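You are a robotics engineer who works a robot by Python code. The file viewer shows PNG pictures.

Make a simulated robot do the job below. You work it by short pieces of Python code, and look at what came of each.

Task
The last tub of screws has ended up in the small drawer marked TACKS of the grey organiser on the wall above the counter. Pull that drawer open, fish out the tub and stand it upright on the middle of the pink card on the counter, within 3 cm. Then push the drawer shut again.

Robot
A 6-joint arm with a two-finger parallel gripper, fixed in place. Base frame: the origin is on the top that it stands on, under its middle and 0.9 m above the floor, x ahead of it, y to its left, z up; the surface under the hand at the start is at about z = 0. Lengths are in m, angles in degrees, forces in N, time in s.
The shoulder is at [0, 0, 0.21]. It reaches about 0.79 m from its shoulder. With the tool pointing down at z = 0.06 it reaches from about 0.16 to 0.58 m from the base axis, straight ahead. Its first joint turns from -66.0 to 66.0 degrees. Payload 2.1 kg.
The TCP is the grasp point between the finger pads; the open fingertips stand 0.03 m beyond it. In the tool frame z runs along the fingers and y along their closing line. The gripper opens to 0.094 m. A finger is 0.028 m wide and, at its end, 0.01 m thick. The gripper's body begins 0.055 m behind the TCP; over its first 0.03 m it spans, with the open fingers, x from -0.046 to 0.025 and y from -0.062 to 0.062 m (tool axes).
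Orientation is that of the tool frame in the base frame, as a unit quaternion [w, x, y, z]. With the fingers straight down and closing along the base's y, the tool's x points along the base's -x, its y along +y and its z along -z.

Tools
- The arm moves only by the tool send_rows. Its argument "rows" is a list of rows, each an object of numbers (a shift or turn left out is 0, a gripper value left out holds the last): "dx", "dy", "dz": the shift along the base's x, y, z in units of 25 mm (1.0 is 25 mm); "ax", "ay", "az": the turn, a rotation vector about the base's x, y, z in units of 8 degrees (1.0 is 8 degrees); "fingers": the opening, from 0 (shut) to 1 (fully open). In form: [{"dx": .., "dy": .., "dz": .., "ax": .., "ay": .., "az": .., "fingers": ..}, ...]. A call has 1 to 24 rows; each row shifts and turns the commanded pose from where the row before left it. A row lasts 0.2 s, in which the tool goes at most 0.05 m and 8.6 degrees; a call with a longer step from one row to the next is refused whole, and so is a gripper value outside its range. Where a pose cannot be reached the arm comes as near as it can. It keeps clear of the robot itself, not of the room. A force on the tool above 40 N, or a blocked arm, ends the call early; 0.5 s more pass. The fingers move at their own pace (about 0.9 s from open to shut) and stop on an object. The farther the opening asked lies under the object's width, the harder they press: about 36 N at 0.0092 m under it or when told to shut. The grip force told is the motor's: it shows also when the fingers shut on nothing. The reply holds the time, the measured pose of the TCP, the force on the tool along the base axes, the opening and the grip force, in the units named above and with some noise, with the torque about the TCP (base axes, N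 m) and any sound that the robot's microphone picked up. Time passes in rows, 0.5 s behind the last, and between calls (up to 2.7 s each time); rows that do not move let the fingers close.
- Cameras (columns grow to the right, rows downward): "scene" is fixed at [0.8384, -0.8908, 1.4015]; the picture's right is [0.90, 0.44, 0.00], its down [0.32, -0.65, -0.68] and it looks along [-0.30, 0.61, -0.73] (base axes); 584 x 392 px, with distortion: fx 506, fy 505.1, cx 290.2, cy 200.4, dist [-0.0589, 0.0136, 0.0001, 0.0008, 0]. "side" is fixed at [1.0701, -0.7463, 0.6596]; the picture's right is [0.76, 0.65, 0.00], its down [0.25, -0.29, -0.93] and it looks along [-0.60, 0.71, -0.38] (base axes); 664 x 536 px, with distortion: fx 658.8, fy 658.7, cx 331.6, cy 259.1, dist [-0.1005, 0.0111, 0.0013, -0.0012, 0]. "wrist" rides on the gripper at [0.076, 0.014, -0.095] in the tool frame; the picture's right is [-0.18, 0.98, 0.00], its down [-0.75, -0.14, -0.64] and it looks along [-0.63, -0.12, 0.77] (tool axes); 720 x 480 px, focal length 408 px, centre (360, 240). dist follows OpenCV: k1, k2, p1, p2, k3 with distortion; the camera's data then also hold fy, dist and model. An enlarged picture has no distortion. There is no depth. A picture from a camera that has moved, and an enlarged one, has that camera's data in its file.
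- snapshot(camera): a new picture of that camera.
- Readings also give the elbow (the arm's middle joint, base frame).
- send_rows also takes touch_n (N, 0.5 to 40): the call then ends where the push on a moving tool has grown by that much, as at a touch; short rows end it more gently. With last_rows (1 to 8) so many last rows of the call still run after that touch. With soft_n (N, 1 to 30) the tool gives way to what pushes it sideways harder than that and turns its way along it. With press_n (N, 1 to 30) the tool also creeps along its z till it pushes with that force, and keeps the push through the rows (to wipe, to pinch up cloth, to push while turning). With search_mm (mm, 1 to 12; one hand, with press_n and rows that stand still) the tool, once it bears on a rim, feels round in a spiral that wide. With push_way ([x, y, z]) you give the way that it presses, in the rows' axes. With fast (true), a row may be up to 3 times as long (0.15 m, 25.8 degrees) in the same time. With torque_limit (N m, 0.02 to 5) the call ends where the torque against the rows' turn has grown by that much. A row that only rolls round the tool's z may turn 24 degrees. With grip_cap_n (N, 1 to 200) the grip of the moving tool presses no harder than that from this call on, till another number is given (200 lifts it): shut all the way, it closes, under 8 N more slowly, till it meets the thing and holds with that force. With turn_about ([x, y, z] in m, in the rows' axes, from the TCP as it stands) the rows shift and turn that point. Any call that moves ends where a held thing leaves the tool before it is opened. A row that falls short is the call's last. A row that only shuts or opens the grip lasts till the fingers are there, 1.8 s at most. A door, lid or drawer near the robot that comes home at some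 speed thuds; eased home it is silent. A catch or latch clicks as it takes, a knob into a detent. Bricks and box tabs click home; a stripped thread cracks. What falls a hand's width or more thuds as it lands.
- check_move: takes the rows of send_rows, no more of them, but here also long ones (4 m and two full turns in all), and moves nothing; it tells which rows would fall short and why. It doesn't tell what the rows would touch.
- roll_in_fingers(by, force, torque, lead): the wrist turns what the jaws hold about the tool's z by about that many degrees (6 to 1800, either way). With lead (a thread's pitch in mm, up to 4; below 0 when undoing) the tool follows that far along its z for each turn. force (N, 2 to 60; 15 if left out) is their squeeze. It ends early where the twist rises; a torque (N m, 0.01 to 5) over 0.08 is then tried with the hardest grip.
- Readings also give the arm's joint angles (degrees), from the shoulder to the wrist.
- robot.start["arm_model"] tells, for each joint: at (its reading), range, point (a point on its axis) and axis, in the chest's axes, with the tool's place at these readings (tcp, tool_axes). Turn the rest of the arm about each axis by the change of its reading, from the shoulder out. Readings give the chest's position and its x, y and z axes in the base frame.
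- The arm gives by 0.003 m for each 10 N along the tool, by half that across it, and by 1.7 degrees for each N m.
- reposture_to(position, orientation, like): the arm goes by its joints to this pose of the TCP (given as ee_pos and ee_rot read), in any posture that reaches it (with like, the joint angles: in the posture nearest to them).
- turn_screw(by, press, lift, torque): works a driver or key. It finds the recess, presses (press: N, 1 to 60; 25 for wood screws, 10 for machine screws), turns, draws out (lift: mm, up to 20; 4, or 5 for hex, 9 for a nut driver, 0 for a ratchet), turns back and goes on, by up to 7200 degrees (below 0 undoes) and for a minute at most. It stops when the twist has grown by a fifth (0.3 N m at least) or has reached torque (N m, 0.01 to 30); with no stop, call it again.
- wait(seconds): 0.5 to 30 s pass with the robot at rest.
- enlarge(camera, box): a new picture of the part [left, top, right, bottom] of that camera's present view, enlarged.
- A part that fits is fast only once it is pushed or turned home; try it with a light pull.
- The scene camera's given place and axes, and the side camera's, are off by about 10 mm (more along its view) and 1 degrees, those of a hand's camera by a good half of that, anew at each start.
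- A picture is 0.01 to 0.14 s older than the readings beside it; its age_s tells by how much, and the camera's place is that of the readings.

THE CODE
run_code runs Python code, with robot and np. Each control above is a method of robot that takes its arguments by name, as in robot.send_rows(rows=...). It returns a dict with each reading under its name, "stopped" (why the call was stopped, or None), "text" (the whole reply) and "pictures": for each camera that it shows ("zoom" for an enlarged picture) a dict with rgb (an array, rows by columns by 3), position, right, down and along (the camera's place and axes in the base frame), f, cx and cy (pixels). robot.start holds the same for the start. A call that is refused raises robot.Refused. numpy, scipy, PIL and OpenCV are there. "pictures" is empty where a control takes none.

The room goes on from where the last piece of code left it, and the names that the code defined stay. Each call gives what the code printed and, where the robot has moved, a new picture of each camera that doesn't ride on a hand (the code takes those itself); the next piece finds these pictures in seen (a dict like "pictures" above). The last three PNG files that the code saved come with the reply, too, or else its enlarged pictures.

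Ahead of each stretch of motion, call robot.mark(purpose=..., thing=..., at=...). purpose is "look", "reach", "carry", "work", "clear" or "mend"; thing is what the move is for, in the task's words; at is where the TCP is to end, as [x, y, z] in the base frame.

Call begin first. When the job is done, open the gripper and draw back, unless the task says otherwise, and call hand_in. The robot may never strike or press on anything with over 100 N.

Request:
begin()

```text
The code runs in /workdir/runs/start0.
clock: 0.0
ee_pos: [0.1445, 0.1822, 0.472]
ee_rot: [-0.001, 0.0, 1.0, 0.0]
wrist_force: [0.5, 0.8, -0.6]
torque: [0.0, 0.0, -0.02]
finger_gap: 0.0941
gripper_force: 0.0
joint angles: [-51.6, -1.0, 0.0, 33.4, 0.0, 90.0, 51.6]
elbow: [-0.0046, -0.0031, 0.4592]
chest position: [-0.0004, 0.0002, 0.2092]
chest axes: [[1.0, 0.0004, 0.0], [-0.0004, 1.0, 0.0], [0.0, 0.0, 1.0]]
at 0 s; pictures: scene, side
```

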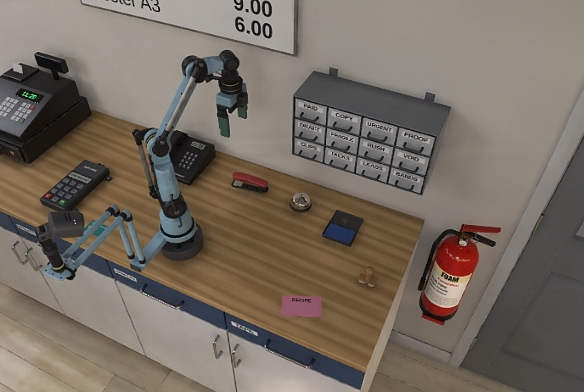

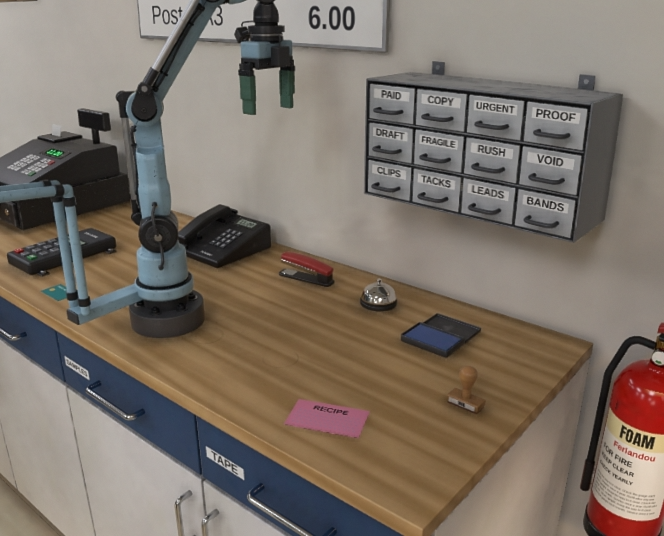

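```python
import numpy as np, json
from PIL import Image
s=robot.start
for k,v in s.items():
    if k!='pictures': print(k, v)
for k,p in s['pictures'].items():
    print(k,{a:(b if a!='rgb' else b.shape) for a,b in p.items()})
r=robot.enlarge(camera='side',box=[350,50,640,260])
z1=r['pictures']['zoom']; print({a:(b if a!='rgb' else b.shape) for a,b in z1.items()})
Image.fromarray(z1['rgb']).save('z1.png')
r=robot.enlarge(camera='scene',box=[280,60,460,210])
z2=r['pictures']['zoom']; print({a:(b if a!='rgb' else b.shape) for a,b in z2.items()})
Image.fromarray(z2['rgb']).save('z2.png')
r=robot.snapshot(camera='wrist')
w0=r['pictures']['wrist']; print({a:(b if a!='rgb' else b.shape) for a,b in w0.items()})
Image.fromarray(w0['rgb']).save('w0.png')
```

```text
stopped None
text clock: 0.0
ee_pos: [0.1445, 0.1822, 0.472]
ee_rot: [-0.001, 0.0, 1.0, 0.0]
wrist_force: [0.5, 0.8, -0.6]
torque: [0.0, 0.0, -0.02]
finger_gap: 0.0941
gripper_force: 0.0
joint angles: [-51.6, -1.0, 0.0, 33.4, 0.0, 90.0, 51.6]
elbow: [-0.0046, -0.0031, 0.4592]
chest position: [-0.0004, 0.0002, 0.2092]
chest axes: [[1.0, 0.0004, 0.0], [-0.0004, 1.0, 0.0], [0.0, 0.0, 1.0]]
clock 0.0
ee_pos [0.1445, 0.1822, 0.472]
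ee_rot [-0.001, 0.0, 1.0, 0.0]
wrist_force [0.5, 0.8, -0.6]
torque [0.0, 0.0, -0.02]
finger_gap 0.0941
gripper_force 0.0
joint angles [-51.6, -1.0, 0.0, 33.4, 0.0, 90.0, 51.6]
elbow [-0.0046, -0.0031, 0.4592]
chest position [-0.0004, 0.0002, 0.2092]
chest axes [[1.0, 0.0004, 0.0], [-0.0004, 1.0, 0.0], [0.0, 0.0, 1.0]]
arm_model {'at': [-51.58, -0.97, 0.0, 33.43, -0.01, 89.99, 51.56], 'range': [[-64.0, 64.0], [-52.0, 84.0], [0.0, 0.0], [28.0, 167.0], [-164.0, 164.0], [-115.0, 115.0], [-172.0, 172.0]], 'point': [[0.0, 0.0, -0.11], [0.0, 0.0, 0.0], [-0.0008, -0.001, 0.075], [-0.0026, -0.0033, 0.25], [0.083, 0.1046, 0.4586], [0.1451, 0.183, 0.4586], [0.1451, 0.183, 0.3976]], 'axis': [[0.0, 0.0, -1.0], [0.0, 0.0, 0.0], [0.0, 0.0, 0.0], [0.0, 0.0, 0.0], [0.6214, 0.7835, 0.0], [-0.7835, 0.6214, -0.0001], [0.0001, 0.0, -1.0]], 'slides': [False, False, False, False, False, False, False], 'tcp': [0.1451, 0.183, 0.2626], 'tool_axes': [[-1.0, -0.0005, -0.0001], [-0.0004, 1.0, 0.0], [0.0001, 0.0, -1.0]]}
scene {'position': array([ 0.8384, -0.8908,  1.4015]), 'right': array([0.897 , 0.4421, 0.    ]), 'down': array([ 0.3228, -0.6548, -0.6834]), 'along': array([-0.3022,  0.613 , -0.73  ]), 'f': 506.0, 'cx': 290.2, 'cy': 200.4, 'fy': 505.1, 'dist': array([-0.0589,  0.0136,  0.0001,  0.0008,  0.    ]), 'model': 'radial', 'age_s': 0.025, 'rgb': (392, 584, 3)}
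wrist {'position': array([0.0691, 0.197 , 0.5678]), 'right': array([1.824e-01, 9.833e-01, 4.000e-04]), 'down': array([ 0.7527, -0.1399,  0.6433]), 'along': array([ 0.6326, -0.117 , -0.7656]), 'f': 408.3, 'cx': 360.0, 'cy': 240.0, 'age_s': 0.031, 'rgb': (480, 720, 3)}
side {'position': array([ 1.0701, -0.7463,  0.6596]), 'right': array([0.763 , 0.6464, 0.    ]), 'down': array([ 0.2453, -0.2896, -0.9252]), 'along': array([-0.598 ,  0.7059, -0.3795]), 'f': 658.8, 'cx': 331.6, 'cy': 259.1, 'fy': 658.7, 'dist': array([-0.1005,  0.0111,  0.0013, -0.0012,  0.    ]), 'model': 'radial', 'age_s': 0.028, 'rgb': (536, 664, 3)}
{'position': array([ 1.0701, -0.7463,  0.6596]), 'right': array([0.763 , 0.6464, 0.    ]), 'down': array([ 0.2453, -0.2896, -0.9252]), 'along': array([-0.598 ,  0.7059, -0.3795]), 'f': 1450.7, 'cx': -40.7, 'cy': 506.1, 'age_s': 0.028, 'rgb': (536, 664, 3)}
{'position': array([ 0.8384, -0.8908,  1.4015]), 'right': array([0.897 , 0.4421, 0.    ]), 'down': array([ 0.3228, -0.6548, -0.6834]), 'along': array([-0.3022,  0.613 , -0.73  ]), 'f': 1304.8, 'cx': 84.1, 'cy': 366.5, 'age_s': 0.025, 'rgb': (391, 584, 3)}
{'position': array([0.0691, 0.197 , 0.5678]), 'right': array([1.824e-01, 9.833e-01, 4.000e-04]), 'down': array([ 0.7527, -0.1399,  0.6433]), 'along': array([ 0.6326, -0.117 , -0.7656]), 'f': 408.3, 'cx': 360.0, 'cy': 240.0, 'age_s': 0.031, 'rgb': (480, 720, 3)}
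at 0 s; pictures: z1.png, z2.png, w0.png
```

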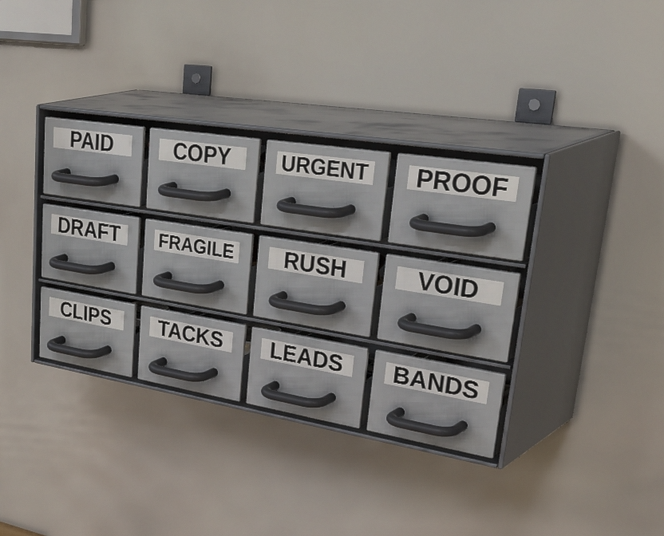

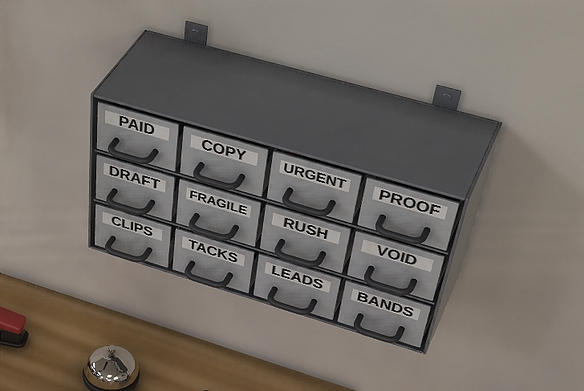

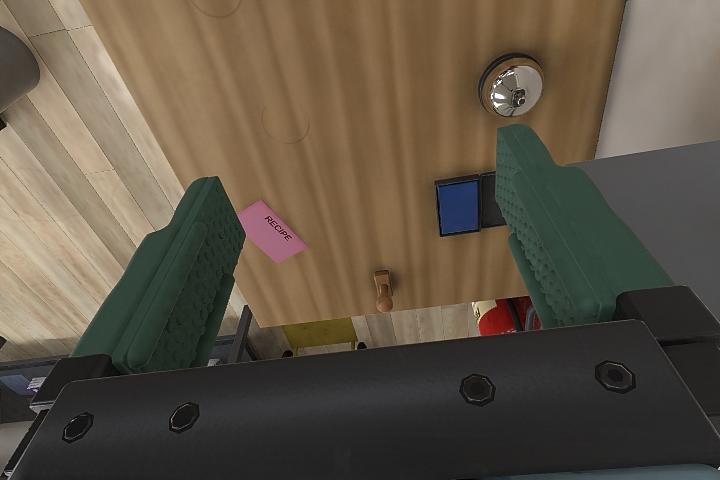

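```python
import cv2
from scipy.spatial.transform import Rotation as R
def ray(p,u,v):
    f=p['f']; fy=p.get('fy',f)
    if 'dist' in p:
        K=np.array([[f,0,p['cx']],[0,fy,p['cy']],[0,0,1.]])
        x,y=cv2.undistortPoints(np.array([[[u,v]]],float),K,np.array(p['dist'],float))[0,0]
    else:
        x=(u-p['cx'])/f; y=(v-p['cy'])/fy
    d=x*np.array(p['right'])+y*np.array(p['down'])+np.array(p['along'])
    return np.array(p['position'],float), d/np.linalg.norm(d)
def proj(p,X):
    X=np.array(X,float)-np.array(p['position'])
    x,y,z=X@np.array(p['right']),X@np.array(p['down']),X@np.array(p['along'])
    x/=z;y/=z
    if 'dist' in p:
        k1,k2,p1,p2,k3=p['dist']; r2=x*x+y*y; c=1+k1*r2+k2*r2*r2
        x,y=x*c+2*p1*x*y+p2*(r2+2*x*x), y*c+p1*(r2+2*y*y)+2*p2*x*y
    return np.array([p['f']*x+p['cx'],p.get('fy',p['f'])*y+p['cy']])
def tri(obs):
    A=np.zeros((3,3));b=np.zeros(3);rs=[]
    for p,u,v in obs:
        o,d=ray(p,u,v);M=np.eye(3)-np.outer(d,d);A+=M;b+=M@o;rs.append((o,M))
    X=np.linalg.solve(A,b)
    return X,[round(float(np.linalg.norm(M@(X-o))),4) for o,M in rs]
def onplane(p,u,v,val=0,ax=2):
    o,d=ray(p,u,v);return o+d*(val-o[ax])/d[ax]
np.set_printoptions(precision=4,suppress=True)
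for n,a,b in [('TL front',(37,104),(92,94)),('TR front',(546,155),(465,198)),('BL',(32,361),(88,247)),('BR',(500,468),(425,353)),('TR back',(620,130),(501,122)),('TLback',(139,90),(147,30)),('handle',(183,377),(206,281)),('screwR',(534,104),(447,97)),('screwL',(196,78),(195,31))]:
    print(n,*tri([(z1,*a),(z2,*b)]))
def zoom(cam,box,name):
    p=robot.enlarge(camera=cam,box=box)['pictures']['zoom']
    Image.fromarray(p['rgb']).save(name+'.png');return p
z3=zoom('side',[385,145,495,235],'z3')
z4=zoom('scene',[292,125,392,192],'z4')
z5=zoom('scene',[140,160,440,360],'z5')
```

```text
TL front [0.2865 0.2686 0.5037] [0.009, 0.009]
TR front [0.7269 0.2644 0.5067] [0.0034, 0.0034]
BL [0.291  0.257  0.2774] [0.0126, 0.0126]
BR [0.7328 0.2451 0.2883] [0.0049, 0.0049]
TR back [0.7281 0.4137 0.5078] [0.0032, 0.0032]
TLback [0.288  0.4224 0.5025] [0.0091, 0.0091]
handle [0.4614 0.2396 0.301 ] [0.0119, 0.0119]
screwR [0.6624 0.4136 0.5216] [0.003, 0.003]
screwL [0.3505 0.4222 0.5179] [0.0075, 0.0075]
at 0 s; pictures: z3.png, z4.png, z5.png
```

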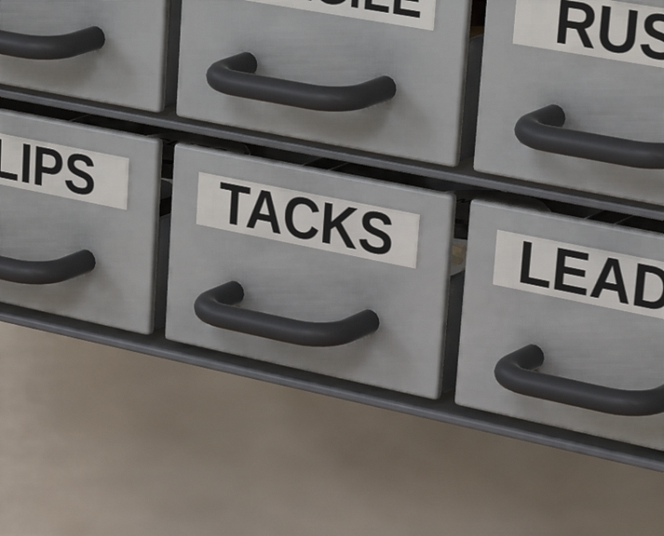

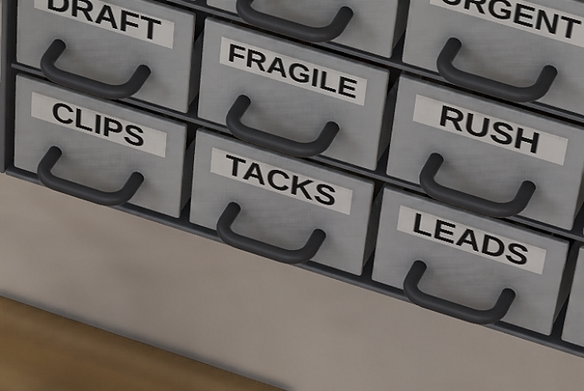

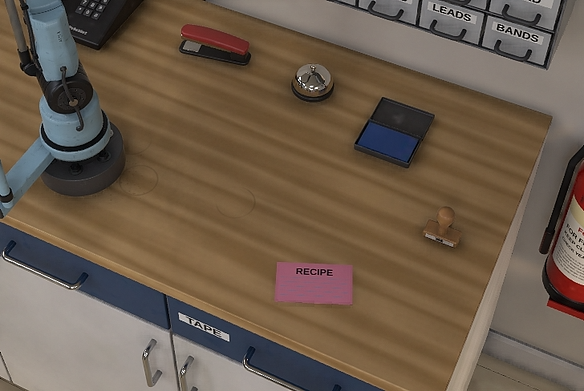

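```python
z6=zoom('side',[205,20,325,120],'z6')
z7=zoom('scene',[190,70,290,145],'z7')
z8=zoom('side',[270,260,510,450],'z8')
for sy in (1,-1):
    X=np.array([0.1445,0.1822+sy*0.052,0.442])
    print(proj(z6,X),proj(z7,X))
```

```text
[496.0116 465.1612] [348.4212 180.5739]
[302.7378 500.4403] [261.938  275.5174]
at 0 s; pictures: z6.png, z7.png, z8.png
```

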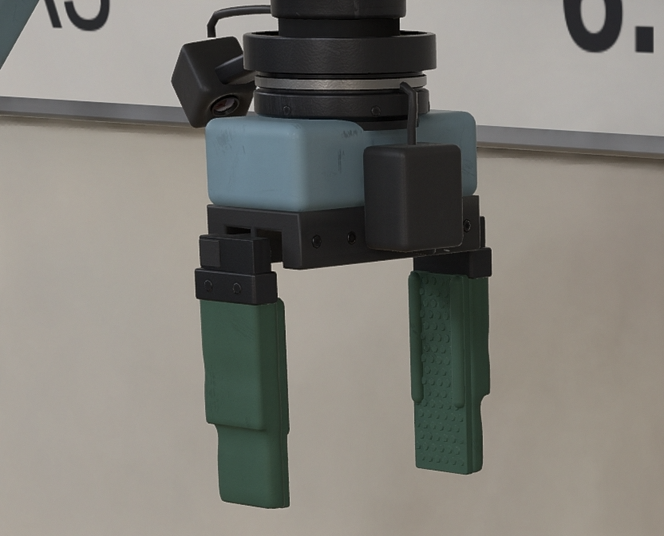

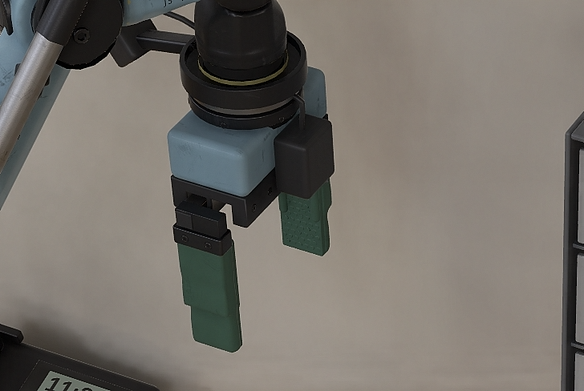

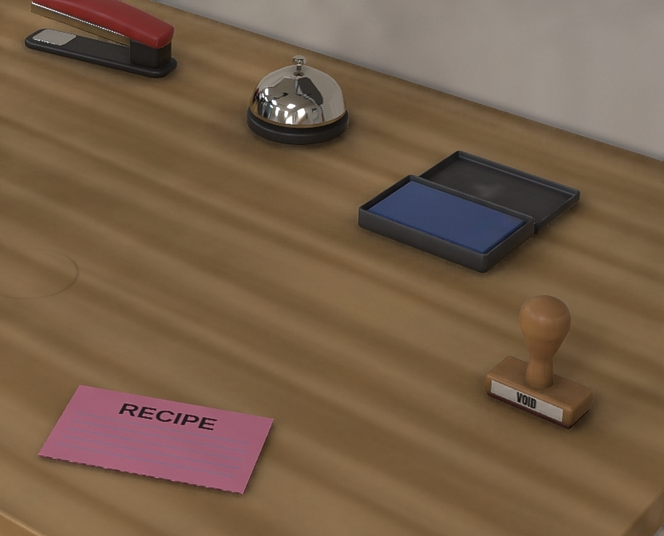

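```python
z9=zoom('wrist',[220,130,520,330],'z9')
z10=zoom('scene',[265,185,445,325],'z10')
z11=zoom('side',[110,250,230,350],'z11')
```

```text
at 0 s; pictures: z9.png, z10.png, z11.png
```

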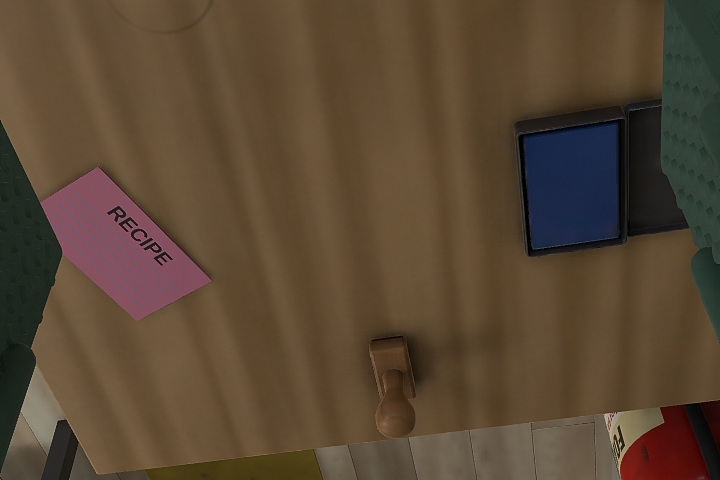

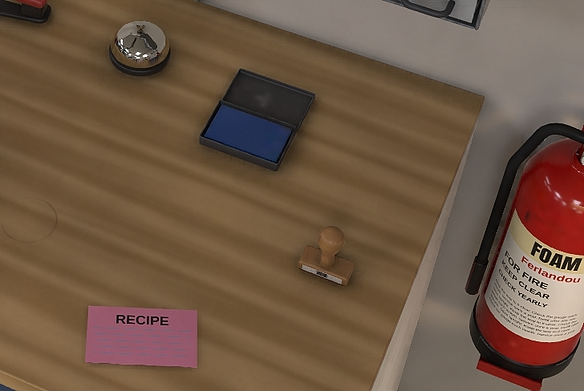

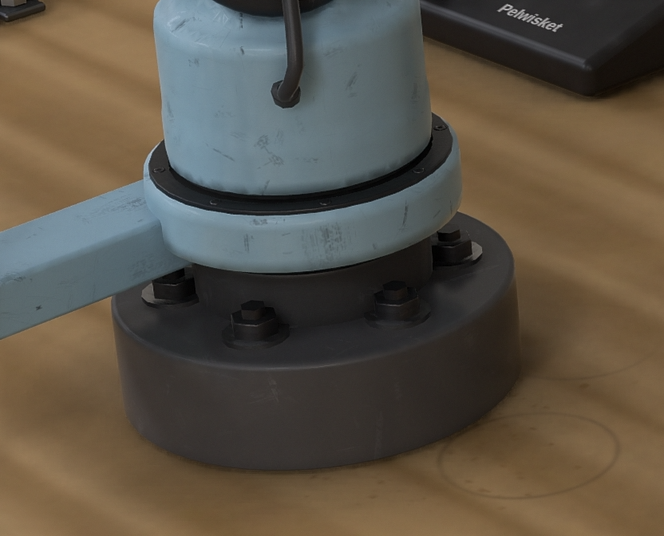

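```python
from scipy.optimize import least_squares
sc0=s['pictures']['scene']; sd0=s['pictures']['side']
for p in (z1,z3,z6,z8,z11,sd0): p['cam']='side'
for p in (z2,z4,z5,z7,z10,sc0): p['cam']='scene'
for p in (w0,z9): p['cam']='wrist'
CI={'side':0,'scene':1,'wrist':2}
def corr(p,c):
    k=c[6*CI[p['cam']]:6*CI[p['cam']]+6]
    M=np.array([p['right'],p['down'],p['along']]).T
    M2=M@R.from_rotvec(k[:3]).as_matrix()
    q={a:b for a,b in p.items() if a!='rgb'}
    q['right'],q['down'],q['along']=M2.T
    q['position']=np.array(p['position'])+M@k[3:]
    return q
# points: name -> (coordinate spec, observations); strings are shared unknowns
PT={
'f-':([0.1448,0.1826-0.052,0.442],[(z6,254,503),(z7,217,343)]),
'f+':([0.1448,0.1826+0.052,0.442],[(z6,448,468),(z7,306,247)]),
'cTL':(['a1','a2',0.0005],[(z8,80,385),(z10,88.5,306),(z9,99,167)]),
'cTR':(['a3','a4',0.0005],[(z8,274,418),(z10,197,310),(z9,213,281)]),
'cBR':(['a5','a6',0.0005],[(z8,244,494),(z10,197,367),(z9,139,320)]),
'cBL':(['a7','a8',0.0005],[(z8,38,455),(z10,84,362)]),
'stamp':(['b1','b2','b3'],[(z8,545,320),(z10,331.5,238),(z9,395,418)]),
'padFL':(['b4','b5','b6'],[(z8,359,208),(z10,200,136),(z9,515,133)]),
'padFR':(['b7','b8','b6'],[(z8,485,256),(z10,278,164),(z9,527,256)]),
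'bell':(['b9','b10','b11'],[(z8,299,60),(z10,138,27),(w0,519,98)]),
'cntBR':(['cx1','wy',0],[(sd0,593,343),(z10,484,96)]),
'cntFR':(['cx1','cy0',0],[(sd0,427,533),(sc0,365,374),(z9,97,474)]),
'oTL':(['ox0','oy','oz1'],[(z1,37,104),(z2,92,94)]),
'oTR':(['ox1','oy','oz1'],[(z1,546,155),(z2,465,198)]),
'oBL':(['ox0','oy','oz0'],[(z1,32,361),(z2,88,247)]),
'oBR':(['ox1','oy','oz0'],[(z1,500,468),(z2,425,353)]),
'oTRb':(['ox1','oyb','oz1'],[(z1,620,130),(z2,501,122)]),
'oTLb':(['ox0','oyb','oz1'],[(z1,139,90),(z2,147,30)]),
'dTL':(['dx0','dy','dz1'],[(z3,174,145),(z4,196,131)]),
'dTR':(['dx1','dy','dz1'],[(z3,452,196),(z4,374,182)]),
'dBL':(['dx0','dy','dz0'],[(z3,165,338),(z4,189,221)]),
'dBR':(['dx1','dy','dz0'],[(z3,438,400),(z4,361,276)]),
}
def solve(PT,verbose=True):
    names=[];init=[]
    for n,(sp,obs) in PT.items():
        X=tri(obs)[0] if len(obs)>1 else None
        for i,a in enumerate(sp):
            if isinstance(a,str) and a not in names: names.append(a);init.append(X[i])
    def res(v,det=False):
        c=v[:18];val=dict(zip(names,v[18:]));out=[]
        for n,(sp,obs) in PT.items():
            X=[val[a] if isinstance(a,str) else a for a in sp]
            for p,u,w in obs:
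                e=(proj(corr(p,c),X)-[u,w])/p['f']
                sg=max(1.5/p['f'],0.0007)
                out+=list(e/sg)
                if det: print(n,p['cam'],np.round(e*1000,1))
        for i,sc in enumerate((1,1,0.6)):
            out+=list(c[6*i:6*i+3]/(np.radians(1)*sc))+list(c[6*i+3:6*i+6]/(np.array([.01,.01,.015])*sc))
        return np.array(out)
    o=least_squares(res,np.r_[np.zeros(18),init],loss='soft_l1',f_scale=2)
    if verbose: res(o.x,True)
    sd=np.sqrt(np.diag(np.linalg.inv(o.jac.T@o.jac)))
    print(o.x[:18].reshape(3,6))
    print({n:(round(float(a),4),round(float(b),4)) for n,a,b in zip(names,o.x[18:],sd[18:])})
    return o.x[:18],dict(zip(names,o.x[18:]))
C,V=solve(PT)
print('base',proj(corr(z11,C),[0,0,0]),proj(corr(z5,C),[0,0,0]))
for n,a,b in [('hL root',(234,291),(234,207)),('hR root',(369,320),(319,234)),('bar mid',(272,328),(264,250))]:
    print(n,*tri([(corr(z3,C),*a),(corr(z4,C),*b)]))
```

```text
f- side [0.2 0.2]
f- scene [ 0.4 -0.3]
f+ side [-0.3  0. ]
f+ scene [-0.2 -0.1]
cTL side [-0.1  0.3]
cTL scene [ 0.  -0.2]
cTL wrist [ 0.3 -0.1]
cTR side [0.2 0.6]
cTR scene [-0.  0.]
cTR wrist [ 0.2 -1.2]
cBR side [ 0. -0.]
cBR scene [0.1 0. ]
cBR wrist [-0.2 -0.2]
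cBL side [-0.2 -0. ]
cBL scene [ 0.4 -0.1]
stamp side [ 0.2 -0.4]
stamp scene [-0.   0.7]
stamp wrist [-0.2 -0.5]
padFL side [-0.1  0.1]
padFL scene [-0.4  0.2]
padFL wrist [0.4 0.4]
padFR side [ 0.5 -0.3]
padFR scene [-0.2  0.4]
padFR wrist [-0.5 -0.6]
bell side [-0.8  0.5]
bell scene [ 0.9 -1. ]
bell wrist [1.2 1.7]
cntBR side [ 0.9 -1.4]
cntBR scene [0.8 0.7]
cntFR side [-6.9 -3.3]
cntFR scene [  2.1 -10.5]
cntFR wrist [-0.4  2.4]
oTL side [0.3 0.5]
oTL scene [-0.3  0.6]
oTR side [0.8 0.2]
oTR scene [1.  0.7]
oBL side [ 0.1 -0.2]
oBL scene [0.9 0.3]
oBR side [-0.2 -0.1]
oBR scene [-1.   0.2]
oTRb side [-0.5  0.3]
oTRb scene [-0.4 -1.1]
oTLb side [-0.6 -0.9]
oTLb scene [-0.3 -0.7]
dTL side [ 0.2 -0.4]
dTL scene [-0.1 -0.3]
dTR side [0.4 0.2]
dTR scene [-0.5  0.7]
dBL side [0.1 0. ]
dBL scene [-0.1  0.2]
dBR side [-0.  -0.1]
dBR scene [-0.2 -0.1]
[[-0.0006  0.0115  0.0041  0.0035  0.0003 -0.0095]
 [ 0.024   0.0159  0.0029 -0.0003 -0.0045  0.0173]
 [-0.0048 -0.0108  0.0031  0.0038 -0.0036 -0.006 ]]
{'a1': (0.4179, 0.0028), 'a2': (-0.0405, 0.0031), 'a3': (0.5351, 0.003), 'a4': (0.0097, 0.0031), 'a5': (0.5652, 0.0031), 'a6': (-0.0606, 0.0033), 'a7': (0.4471, 0.003), 'a8': (-0.1103, 0.0033), 'b1': (0.6514, 0.0032), 'b2': (0.1313, 0.003), 'b3': (0.0603, 0.0013), 'b4': (0.4366, 0.0028), 'b5': (0.2481, 0.0027), 'b6': (0.0131, 0.0015), 'b7': (0.5447, 0.0031), 'b8': (0.2481, 0.0028), 'b9': (0.2979, 0.0028), 'b10': (0.3607, 0.0031), 'b11': (0.0544, 0.0023), 'cx1': (0.7519, 0.0039), 'wy': (0.4915, 0.0044), 'cy0': (-0.1644, 0.0044), 'ox0': (0.2727, 0.0022), 'oy': (0.3353, 0.0026), 'oz1': (0.5001, 0.0015), 'ox1': (0.729, 0.0029), 'oz0': (0.26, 0.0019), 'oyb': (0.501, 0.0032), 'dx0': (0.3915, 0.0021), 'dy': (0.3381, 0.0021), 'dz1': (0.3332, 0.0013), 'dx1': (0.4976, 0.0024), 'dz0': (0.2648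, 0.0015)}
base [328.3295 372.6739] [ 83.0498 161.8513]
hL root [0.4185 0.3372 0.287 ] [0.0, 0.0]
hR root [0.4707 0.3369 0.287 ] [0.0001, 0.0001]
bar mid [0.4474 0.3132 0.2851] [0.0007, 0.0007]
at 0 s; pictures: none, as the robot has not moved
```

```python
def q2R(q): return R.from_quat([q[1],q[2],q[3],q[0]])
def Rax(x,z):
    x=np.array(x,float);z=np.array(z,float);z/=np.linalg.norm(z);x-=z*(x@z);x/=np.linalg.norm(x)
    return R.from_matrix(np.array([x,np.cross(z,x),z]).T)
last=s
def pose(): return np.array(last['ee_pos']),q2R(last['ee_rot'])
def mkrows(P,Rs,F=None):
    rows=[]
    for i in range(1,len(P)):
        d=(np.array(P[i])-P[i-1])/0.025; a=np.degrees((Rs[i]*Rs[i-1].inv()).as_rotvec())/8
        r=dict(zip(['dx','dy','dz','ax','ay','az'],map(float,np.r_[d,a])))
        if F is not None and F[i] is not None: r['fingers']=float(F[i])
        rows.append(r)
    return rows
def ease(n,a=0.25):
    t=(np.arange(n)+.5)/n; v=np.minimum(1,np.minimum(t,1-t)/a); return np.r_[0,np.cumsum(v)/v.sum()]
def line(p1,R1,n,f=None,start=None):
    p0,R0=start or pose(); S=ease(n); rv=(R1*R0.inv()).as_rotvec()
    return mkrows([p0+(np.array(p1)-p0)*t for t in S],[R.from_rotvec(rv*t)*R0 for t in S],[f]*(n+1))
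def send(rows,**k):
    global last
    last=robot.send_rows(rows=rows,**k); print(last['text']); return last
def snap(cam,name):
    p=robot.snapshot(camera=cam)['pictures'][cam];p['cam']=cam
    Image.fromarray(p['rgb']).save(name+'.png');return p
def zoom(cam,box,name):
    p=robot.enlarge(camera=cam,box=[int(b) for b in box])['pictures']['zoom'];p['cam']=cam
    Image.fromarray(p['rgb']).save(name+'.png');return p
Rh=Rax([-1,0,0],[0,1,0]); Rd=Rax([0,-1,0],[0,0,-1]); Rp=Rax([0,-1,0],[0,1,-1])
p0,R0=pose()
print(robot.check_move(rows=line([0.4446,0.255,0.287],Rh,18,0.45))['text'])
W=[(p0,R0),([0.4446,0.255,0.287],Rh),([0.4446,0.301,0.287],Rh),([0.4446,0.18,0.287],Rh),([0.4446,0.14,0.287],Rh),([0.4446,0.25,0.40],Rd),([0.4446,0.25,0.31],Rd),([0.4446,0.25,0.40],Rd),([0.491,-0.05,0.3],Rd),([0.491,-0.05,0.04],Rd),([0.4446,0.14,0.3],Rp),([0.4446,0.28,0.3],Rp)]
print(robot.check_move(rows=mkrows([np.array(w[0]) for w in W],[w[1] for w in W]))['text'])
```

```text
every row is in reach
would fall short: row 5, 6, 7, 8 (row 5: the arm is stretched; short by 0.072 m and 55.0 degrees; another posture of the arm reaches the last pose)
at 0 s; pictures: scene, side
```

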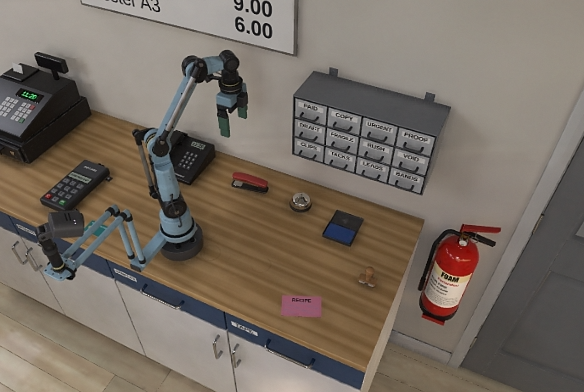

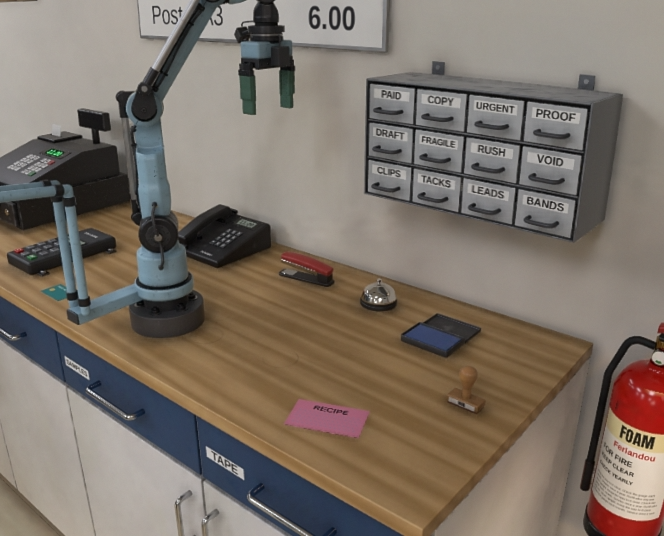

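```python
robot.mark(purpose='reach',thing='handle of the drawer marked TACKS',at=[0.4446,0.301,0.287])
send(line([0.4446,0.255,0.287],Rh,16,0.42))
w1=snap('wrist','w1')
for X in ([0.4185,0.337,0.287],[0.4707,0.337,0.287],[0.4446,0.313,0.287],[V['dx0'],V['dy'],V['dz1']],[V['dx1'],V['dy'],V['dz1']],[V['dx0'],V['dy'],V['dz0']],[V['dx1'],V['dy'],V['dz0']]): print(X,proj(corr(w1,C),X))
```

```text
clock: 3.7
ee_pos: [0.4453, 0.2558, 0.2878]
ee_rot: [0.0, 0.001, 0.707, 0.707]
wrist_force: [-0.5, -0.7, 0.0]
torque: [0.01, -0.03, 0.01]
finger_gap: 0.0394
gripper_force: 0.0
joint angles: [-7.6, 32.9, 0.0, 121.8, 90.0, 82.3, 0.1]
elbow: [0.1364, 0.0175, 0.4194]
joints allow a turn about the tool's z of: [170.0, -170.0]
chest position: [-0.0004, 0.0002, 0.2092]
chest axes: [[1.0, 0.0, 0.0], [0.0, 1.0, 0.0], [0.0, 0.0, 1.0]]
[0.4185, 0.337, 0.287] [338.2599  72.6508]
[0.4707, 0.337, 0.287] [361.8809 176.4993]
[0.4446, 0.313, 0.287] [349.8667 154.2392]
[np.float64(0.3915440445909428), np.float64(0.338051033388984), np.float64(0.3332447835976854)] [443.2102 -26.428 ]
[np.float64(0.49755598987346306), np.float64(0.338051033388984), np.float64(0.3332447835976854)] [456.2822 203.5757]
[np.float64(0.3915440445909428), np.float64(0.338051033388984), np.float64(0.2647795527796664)] [267.5182  13.8158]
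[np.float64(0.49755598987346306), np.float64(0.338051033388984), np.float64(0.2647795527796664)] [332.0372 222.8906]
at 4 s; pictures: scene, side, w1.png
```

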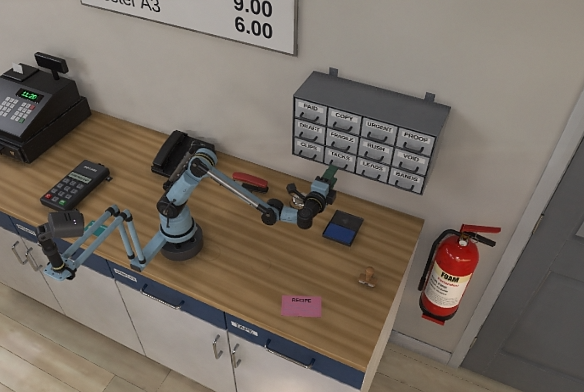

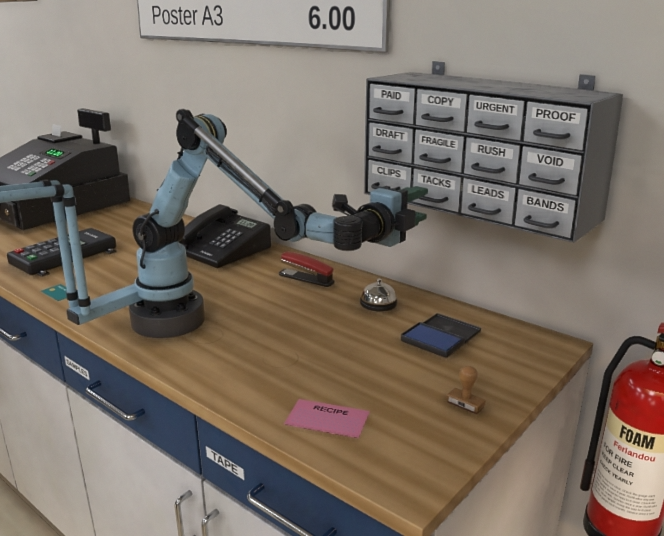

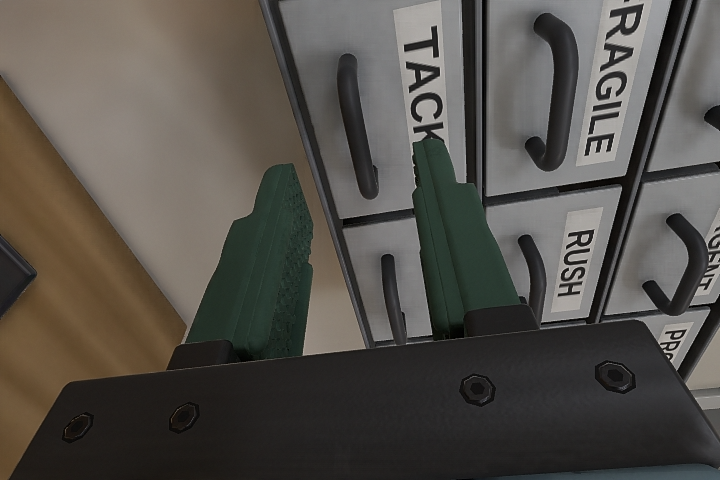

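```python
PT.pop('cntFR',None)
PT['dBR'][1].append((w1,339,218))
PT['hL']=(['hx0','hy','hz'],[(z3,234,291),(z4,234,207),(w1,347,63)])
PT['hR']=(['hx1','hy','hz'],[(z3,369,320),(z4,319,234)])
PT['gL']=(['hx0','hy','gz'],[(z3,245,62),(z4,243,101),(w1,545,25)])
PT['gR']=(['hx1','hy','gz'],[(z3,385,86),(z4,331,128),(w1,536,146)])
C,V=solve(PT,False)
print([ (n,proj(corr(o[-1][0],C),[V[a] for a in sp]),o[-1][1:]) for n,(sp,o) in PT.items() if n in('hL','gL','gR','dBR')])
z12=zoom('side',[370,150,480,238],'z12')
p,Rr=pose()
for sy in (1,-1): print(proj(corr(z12,C),p+Rr.apply([-0.014,sy*0.0247,0.03])))
```

```text
[[ 0.0006  0.0067  0.0032  0.0097  0.0014 -0.0074]
 [ 0.025   0.0131  0.0018  0.0041 -0.0033  0.0201]
 [-0.0003 -0.0023  0.0037 -0.0015 -0.001  -0.0014]]
{'a1': (0.4179, 0.0027), 'a2': (-0.0388, 0.003), 'a3': (0.5346, 0.0029), 'a4': (0.0116, 0.003), 'a5': (0.5648, 0.0031), 'a6': (-0.0582, 0.0032), 'a7': (0.4473, 0.0029), 'a8': (-0.1086, 0.0031), 'b1': (0.6504, 0.0031), 'b2': (0.1329, 0.0028), 'b3': (0.06, 0.0012), 'b4': (0.436, 0.0026), 'b5': (0.2479, 0.0023), 'b6': (0.0139, 0.0013), 'b7': (0.5437, 0.0029), 'b8': (0.2484, 0.0024), 'b9': (0.2979, 0.0025), 'b10': (0.3588, 0.0023), 'b11': (0.0562, 0.002), 'cx1': (0.7481, 0.0039), 'wy': (0.4929, 0.0042), 'ox0': (0.2719, 0.002), 'oy': (0.3354, 0.0025), 'oz1': (0.4999, 0.0015), 'ox1': (0.728, 0.0028), 'oz0': (0.2603, 0.0018), 'oyb': (0.5001, 0.003), 'dx0': (0.3909, 0.0019), 'dy': (0.338, 0.0016), 'dz1': (0.3334, 0.0012), 'dx1': (0.4968, 0.0021), 'dz0': (0.2653, 0.0013), 'hx0': (0.4182, 0.0019), 'hy': (0.3355, 0.0016), 'hz': (0.2877, 0.0013), 'hx1': (0.4707, 0.002), 'gz': (0.3659, 0.0011)}
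[('dBR', array([338.2402, 218.49  ]), (339, 218)), ('hL', array([348.1114,  64.2182]), (347, 63)), ('gL', array([545.392 ,  24.0615]), (545, 25)), ('gR', array([534.5623, 145.2724]), (536, 146))]
[352.4423 249.5346]
[343.6285 398.9129]
at 4 s; pictures: z12.png
```

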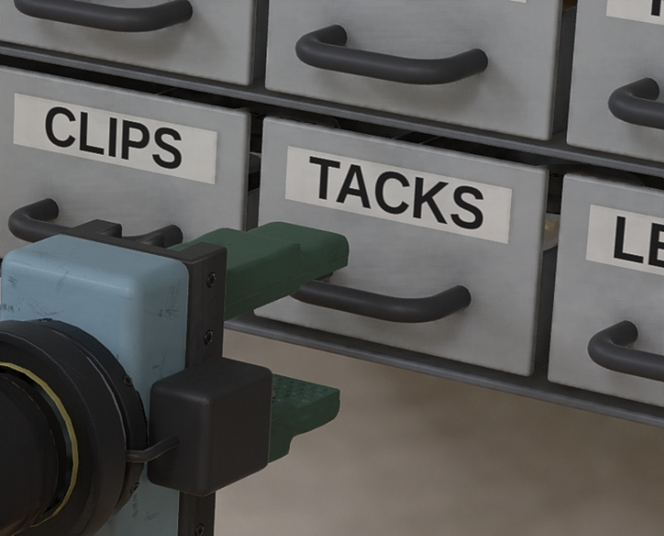

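```python
robot.mark(purpose='reach',thing='handle of the drawer marked TACKS',at=[0.4445,0.299,0.2875])
rows=line([0.4448,0.299,0.2877],Rh,5)+[{'fingers':0.0}]
send(rows)
w2=snap('wrist','w2')
z13=zoom('side',[370,150,480,238],'z13')
```

```text
clock: 5.7
ee_pos: [0.4432, 0.3004, 0.2878]
ee_rot: [0.0, 0.001, 0.706, 0.708]
wrist_force: [-0.5, 0.8, 4.2]
torque: [0.01, -0.01, -0.01]
finger_gap: 0.0074
gripper_force: 36.5
joint angles: [-13.2, 34.4, 0.0, 120.9, 90.2, 76.8, 0.1]
elbow: [0.1399, 0.0309, 0.414]
joints allow a turn about the tool's z of: [170.0, -170.0]
chest position: [-0.0004, 0.0002, 0.2092]
chest axes: [[1.0, 0.0, 0.0], [0.0, 1.0, 0.0], [0.0, 0.0, 1.0]]
at 6 s; pictures: scene, side, w2.png, z13.png
```

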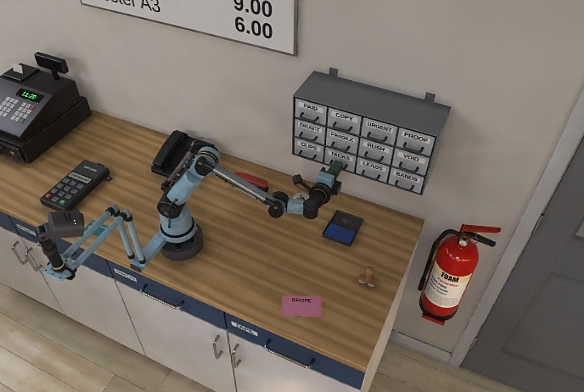

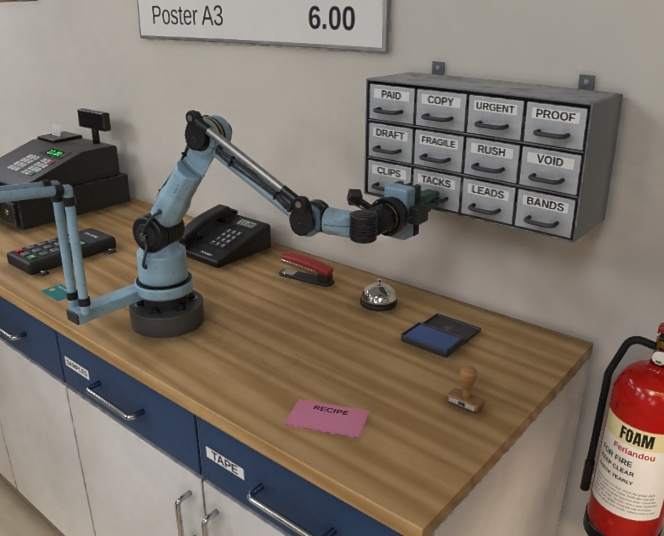

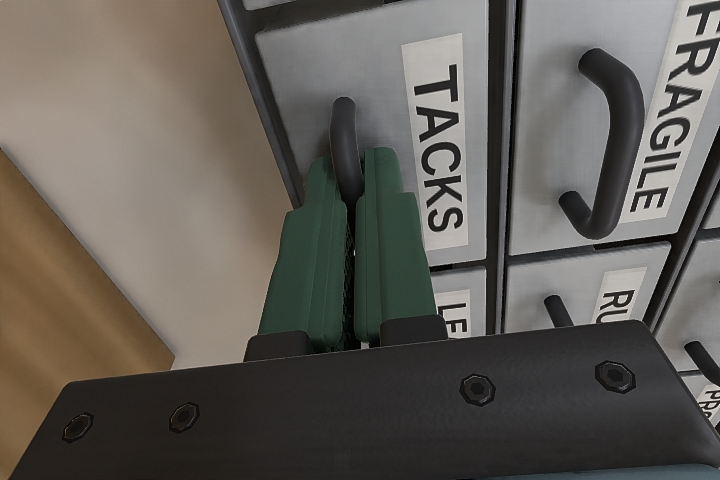

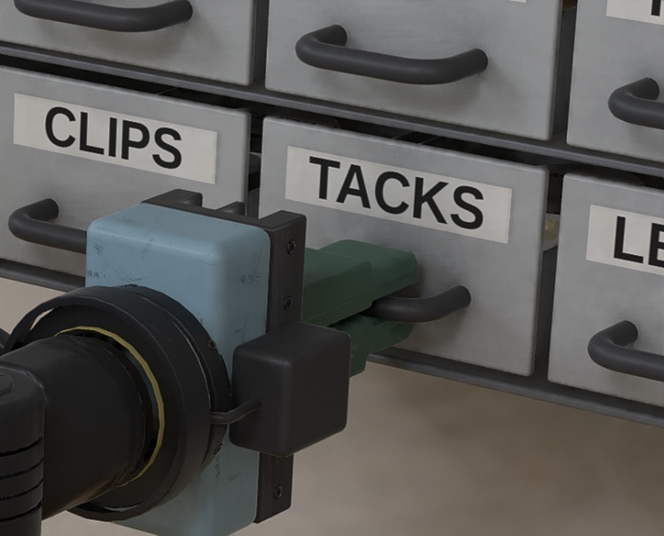

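```python
robot.mark(purpose='work',thing='drawer marked TACKS (pull open)',at=[0.444,0.20,0.288])
p,Rr=pose()
send(line(p+[0,-0.10,0.0003],Rr,12),touch_n=12,soft_n=6)
w3=snap('wrist','w3')
z14=zoom('side',[345,145,465,242],'z14')
z15=zoom('scene',[285,130,385,197],'z15')
```

```text
clock: 10.3
ee_pos: [0.4445, 0.2004, 0.2894]
ee_rot: [0.0, 0.001, 0.707, 0.708]
wrist_force: [-1.0, 1.4, 3.7]
torque: [-0.01, -0.02, 0.0]
finger_gap: 0.0073
gripper_force: 36.3
joint angles: [-0.5, 32.1, 0.0, 122.4, 90.1, 89.4, 0.0]
elbow: [0.1328, -0.0001, 0.4221]
joints allow a turn about the tool's z of: [170.0, -170.0]
chest position: [-0.0004, 0.0002, 0.2092]
chest axes: [[1.0, 0.0, 0.0], [0.0, 1.0, 0.0], [0.0, 0.0, 1.0]]
at 10 s; pictures: scene, side, w3.png, z14.png, z15.png
```

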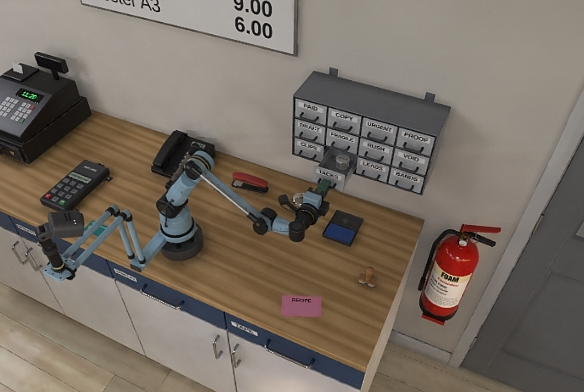

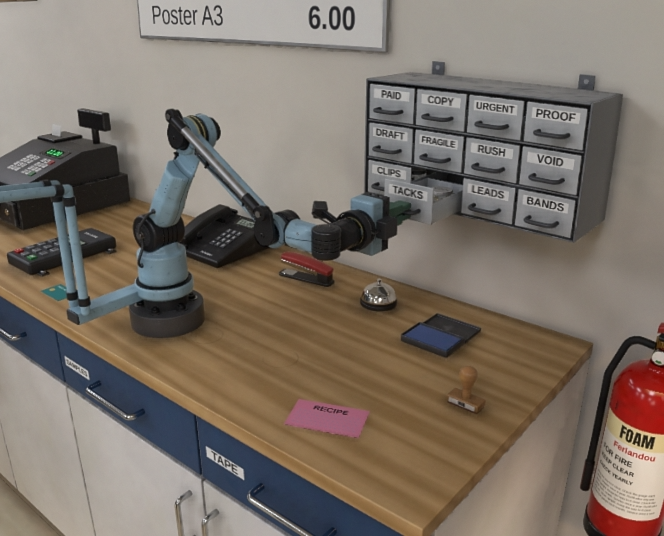

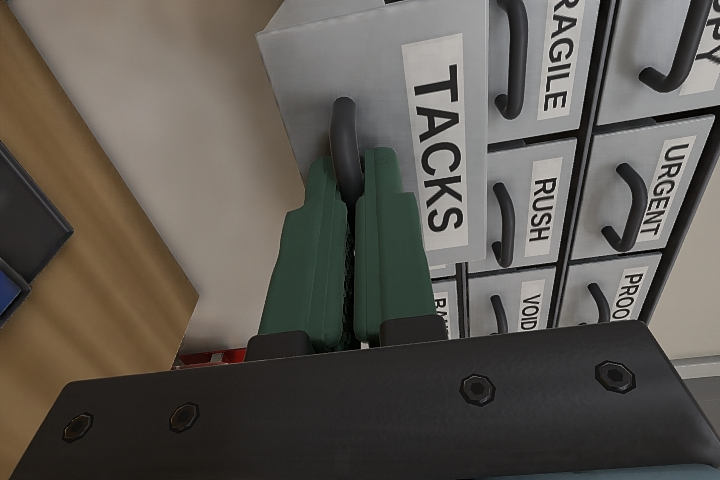

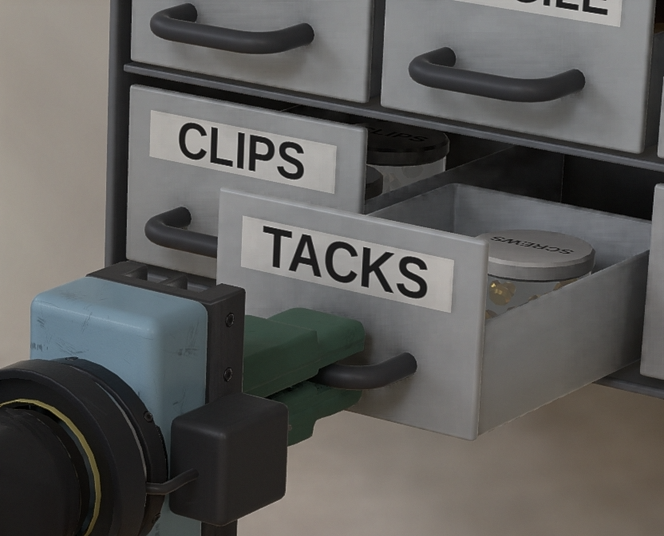

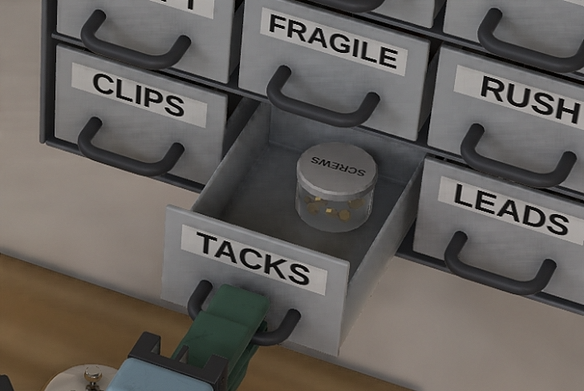

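```python
z16=zoom('side',[400,160,475,221],'z16')
z17=zoom('scene',[305,138,378,187],'z17')
a,b=corr(z14,C),corr(z15,C)
print('back-left top',tri([(a,454,185),(b,270,105)]))
print('lid',tri([(a,535,247),(b,337,167)]))
print('front TL',tri([(a,219,189),(b,166,207)]))
print('front TR',tri([(a,485,241),(b,349,264)]))
print('side top front',onplane(a,487,321,0.4935,0),onplane(a,648,250,0.4935,0),onplane(a,640,360,0.4935,0))
```

```text
back-left top (array([0.3998, 0.3742, 0.3073]), [0.0015, 0.0015])
lid (array([0.451 , 0.3488, 0.299 ]), [0.0007, 0.0007])
front TL (array([0.3919, 0.2375, 0.3337]), [0.0001, 0.0001])
front TR (array([0.4977, 0.2373, 0.3349]), [0.0002, 0.0002])
side top front [0.4935 0.2483 0.3043] [0.4935 0.3549 0.3047] [0.4935 0.3553 0.2641]
at 10 s; pictures: z16.png, z17.png
```

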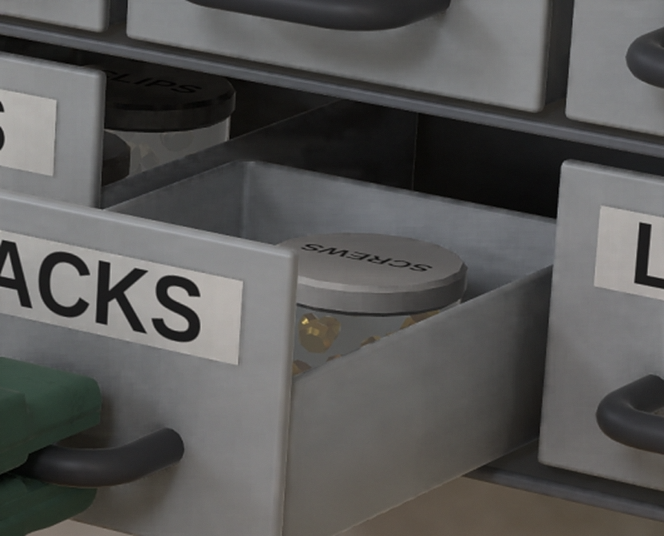

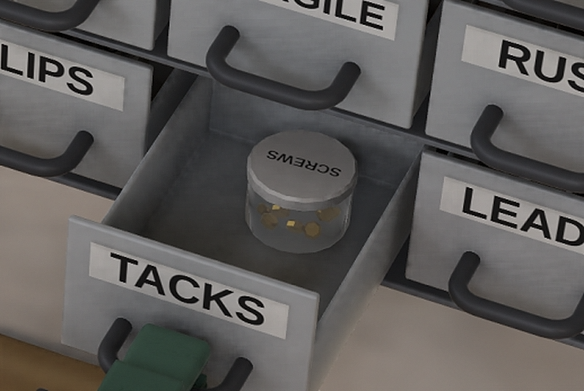

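```python
a,b=corr(z16,C),corr(z17,C)
print('S1',tri([(a,422,268),(b,335,172)]))
print('S2',tri([(a,313,248),(b,272,155)]))
L,e=tri([(a,370,261),(b,302,166)]);print('lid',L,e)
print('dia',108/b['f']*((L-b['position'])@b['along']),193/a['f']*((L-a['position'])@a['along']))
for zz in (0.304,0.308,0.312): print('back-left top',onplane(a,247,161,zz),onplane(a,553,219,zz),onplane(a,110,208,zz), 'scene L',onplane(b,105,222,zz),onplane(b,176,70,zz),'R',onplane(b,338,295,zz),onplane(b,418,150,zz),'side R',onplane(a,300,376,zz),onplane(a,551,266,zz))
print('floor back-left',onplane(b,210,130,0.268),onplane(b,385,183,0.268))
print('tub bottom front',onplane(b,298,254,0.268))
print('frame',onplane(a,470,468,0.2625),onplane(a,660,515,0.2625))
```

```text
S1 (array([0.4651, 0.3485, 0.3001]), [0.0, 0.0])
S2 (array([0.4376, 0.3471, 0.3   ]), [0.0, 0.0])
lid [0.4515 0.3477 0.2992] [0.0007, 0.0007]
dia 0.04480996180508761 0.04347264839459855
back-left top [0.3939 0.3885 0.304 ] [0.4743 0.3904 0.304 ] [0.3916 0.3336 0.304 ] scene L [0.3935 0.2737 0.304 ] [0.382 0.376 0.304] R [0.4946 0.2745 0.304 ] [0.4923 0.3723 0.304 ] side R [0.4933 0.2507 0.304 ] [0.4929 0.3564 0.304 ]
back-left top [0.4016 0.3758 0.308 ] [0.4811 0.3777 0.308 ] [0.3993 0.3215 0.308 ] scene L [0.3952 0.2695 0.308 ] [0.3836 0.3714 0.308 ] R [0.4958 0.2702 0.308 ] [0.4935 0.3677 0.308 ] side R [0.4999 0.2396 0.308 ] [0.4995 0.3441 0.308 ]
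back-left top [0.4093 0.3631 0.312 ] [0.4879 0.3649 0.312 ] [0.4071 0.3094 0.312 ] scene L [0.3968 0.2652 0.312 ] [0.3853 0.3668 0.312 ] R [0.4971 0.266  0.312 ] [0.4948 0.3631 0.312 ] side R [0.5065 0.2284 0.312 ] [0.5061 0.3317 0.312 ]
floor back-left [0.3958 0.3865 0.268 ] [0.4758 0.3872 0.268 ]
tub bottom front [0.4591 0.3289 0.268 ]
frame [0.4899 0.332  0.2625] [0.538  0.3299 0.2625]
at 10 s; pictures: none, as the robot has not moved
```

```python
robot.mark(purpose='work',thing='drawer marked TACKS (pull open)',at=[0.4445,0.162,0.289])
p,Rr=pose()
send([{'dy':-0.038/10/0.025}]*10,touch_n=4)
z18=zoom('side',[345,145,465,242],'z18')
z19=zoom('scene',[285,130,385,197],'z19')
```

```text
clock: 12.6
ee_pos: [0.4441, 0.1759, 0.2889]
ee_rot: [0.0, 0.001, 0.707, 0.708]
wrist_force: [0.8, -0.1, 0.2]
torque: [0.07, 0.0, -0.03]
finger_gap: 0.0073
gripper_force: 36.3
joint angles: [2.7, 32.1, 0.0, 122.3, 90.1, 92.7, 0.0]
elbow: [0.132, -0.004, 0.4238]
joints allow a turn about the tool's z of: [170.0, -170.0]
chest position: [-0.0004, 0.0002, 0.2092]
chest axes: [[1.0, 0.0, 0.0], [0.0, 1.0, 0.0], [0.0, 0.0, 1.0]]
stopped in row 9: the force on the tool changed by as much as was asked; the commanded pose now lies on the row's line, as far along as the tool got
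at 13 s; pictures: scene, side, z18.png, z19.png
```

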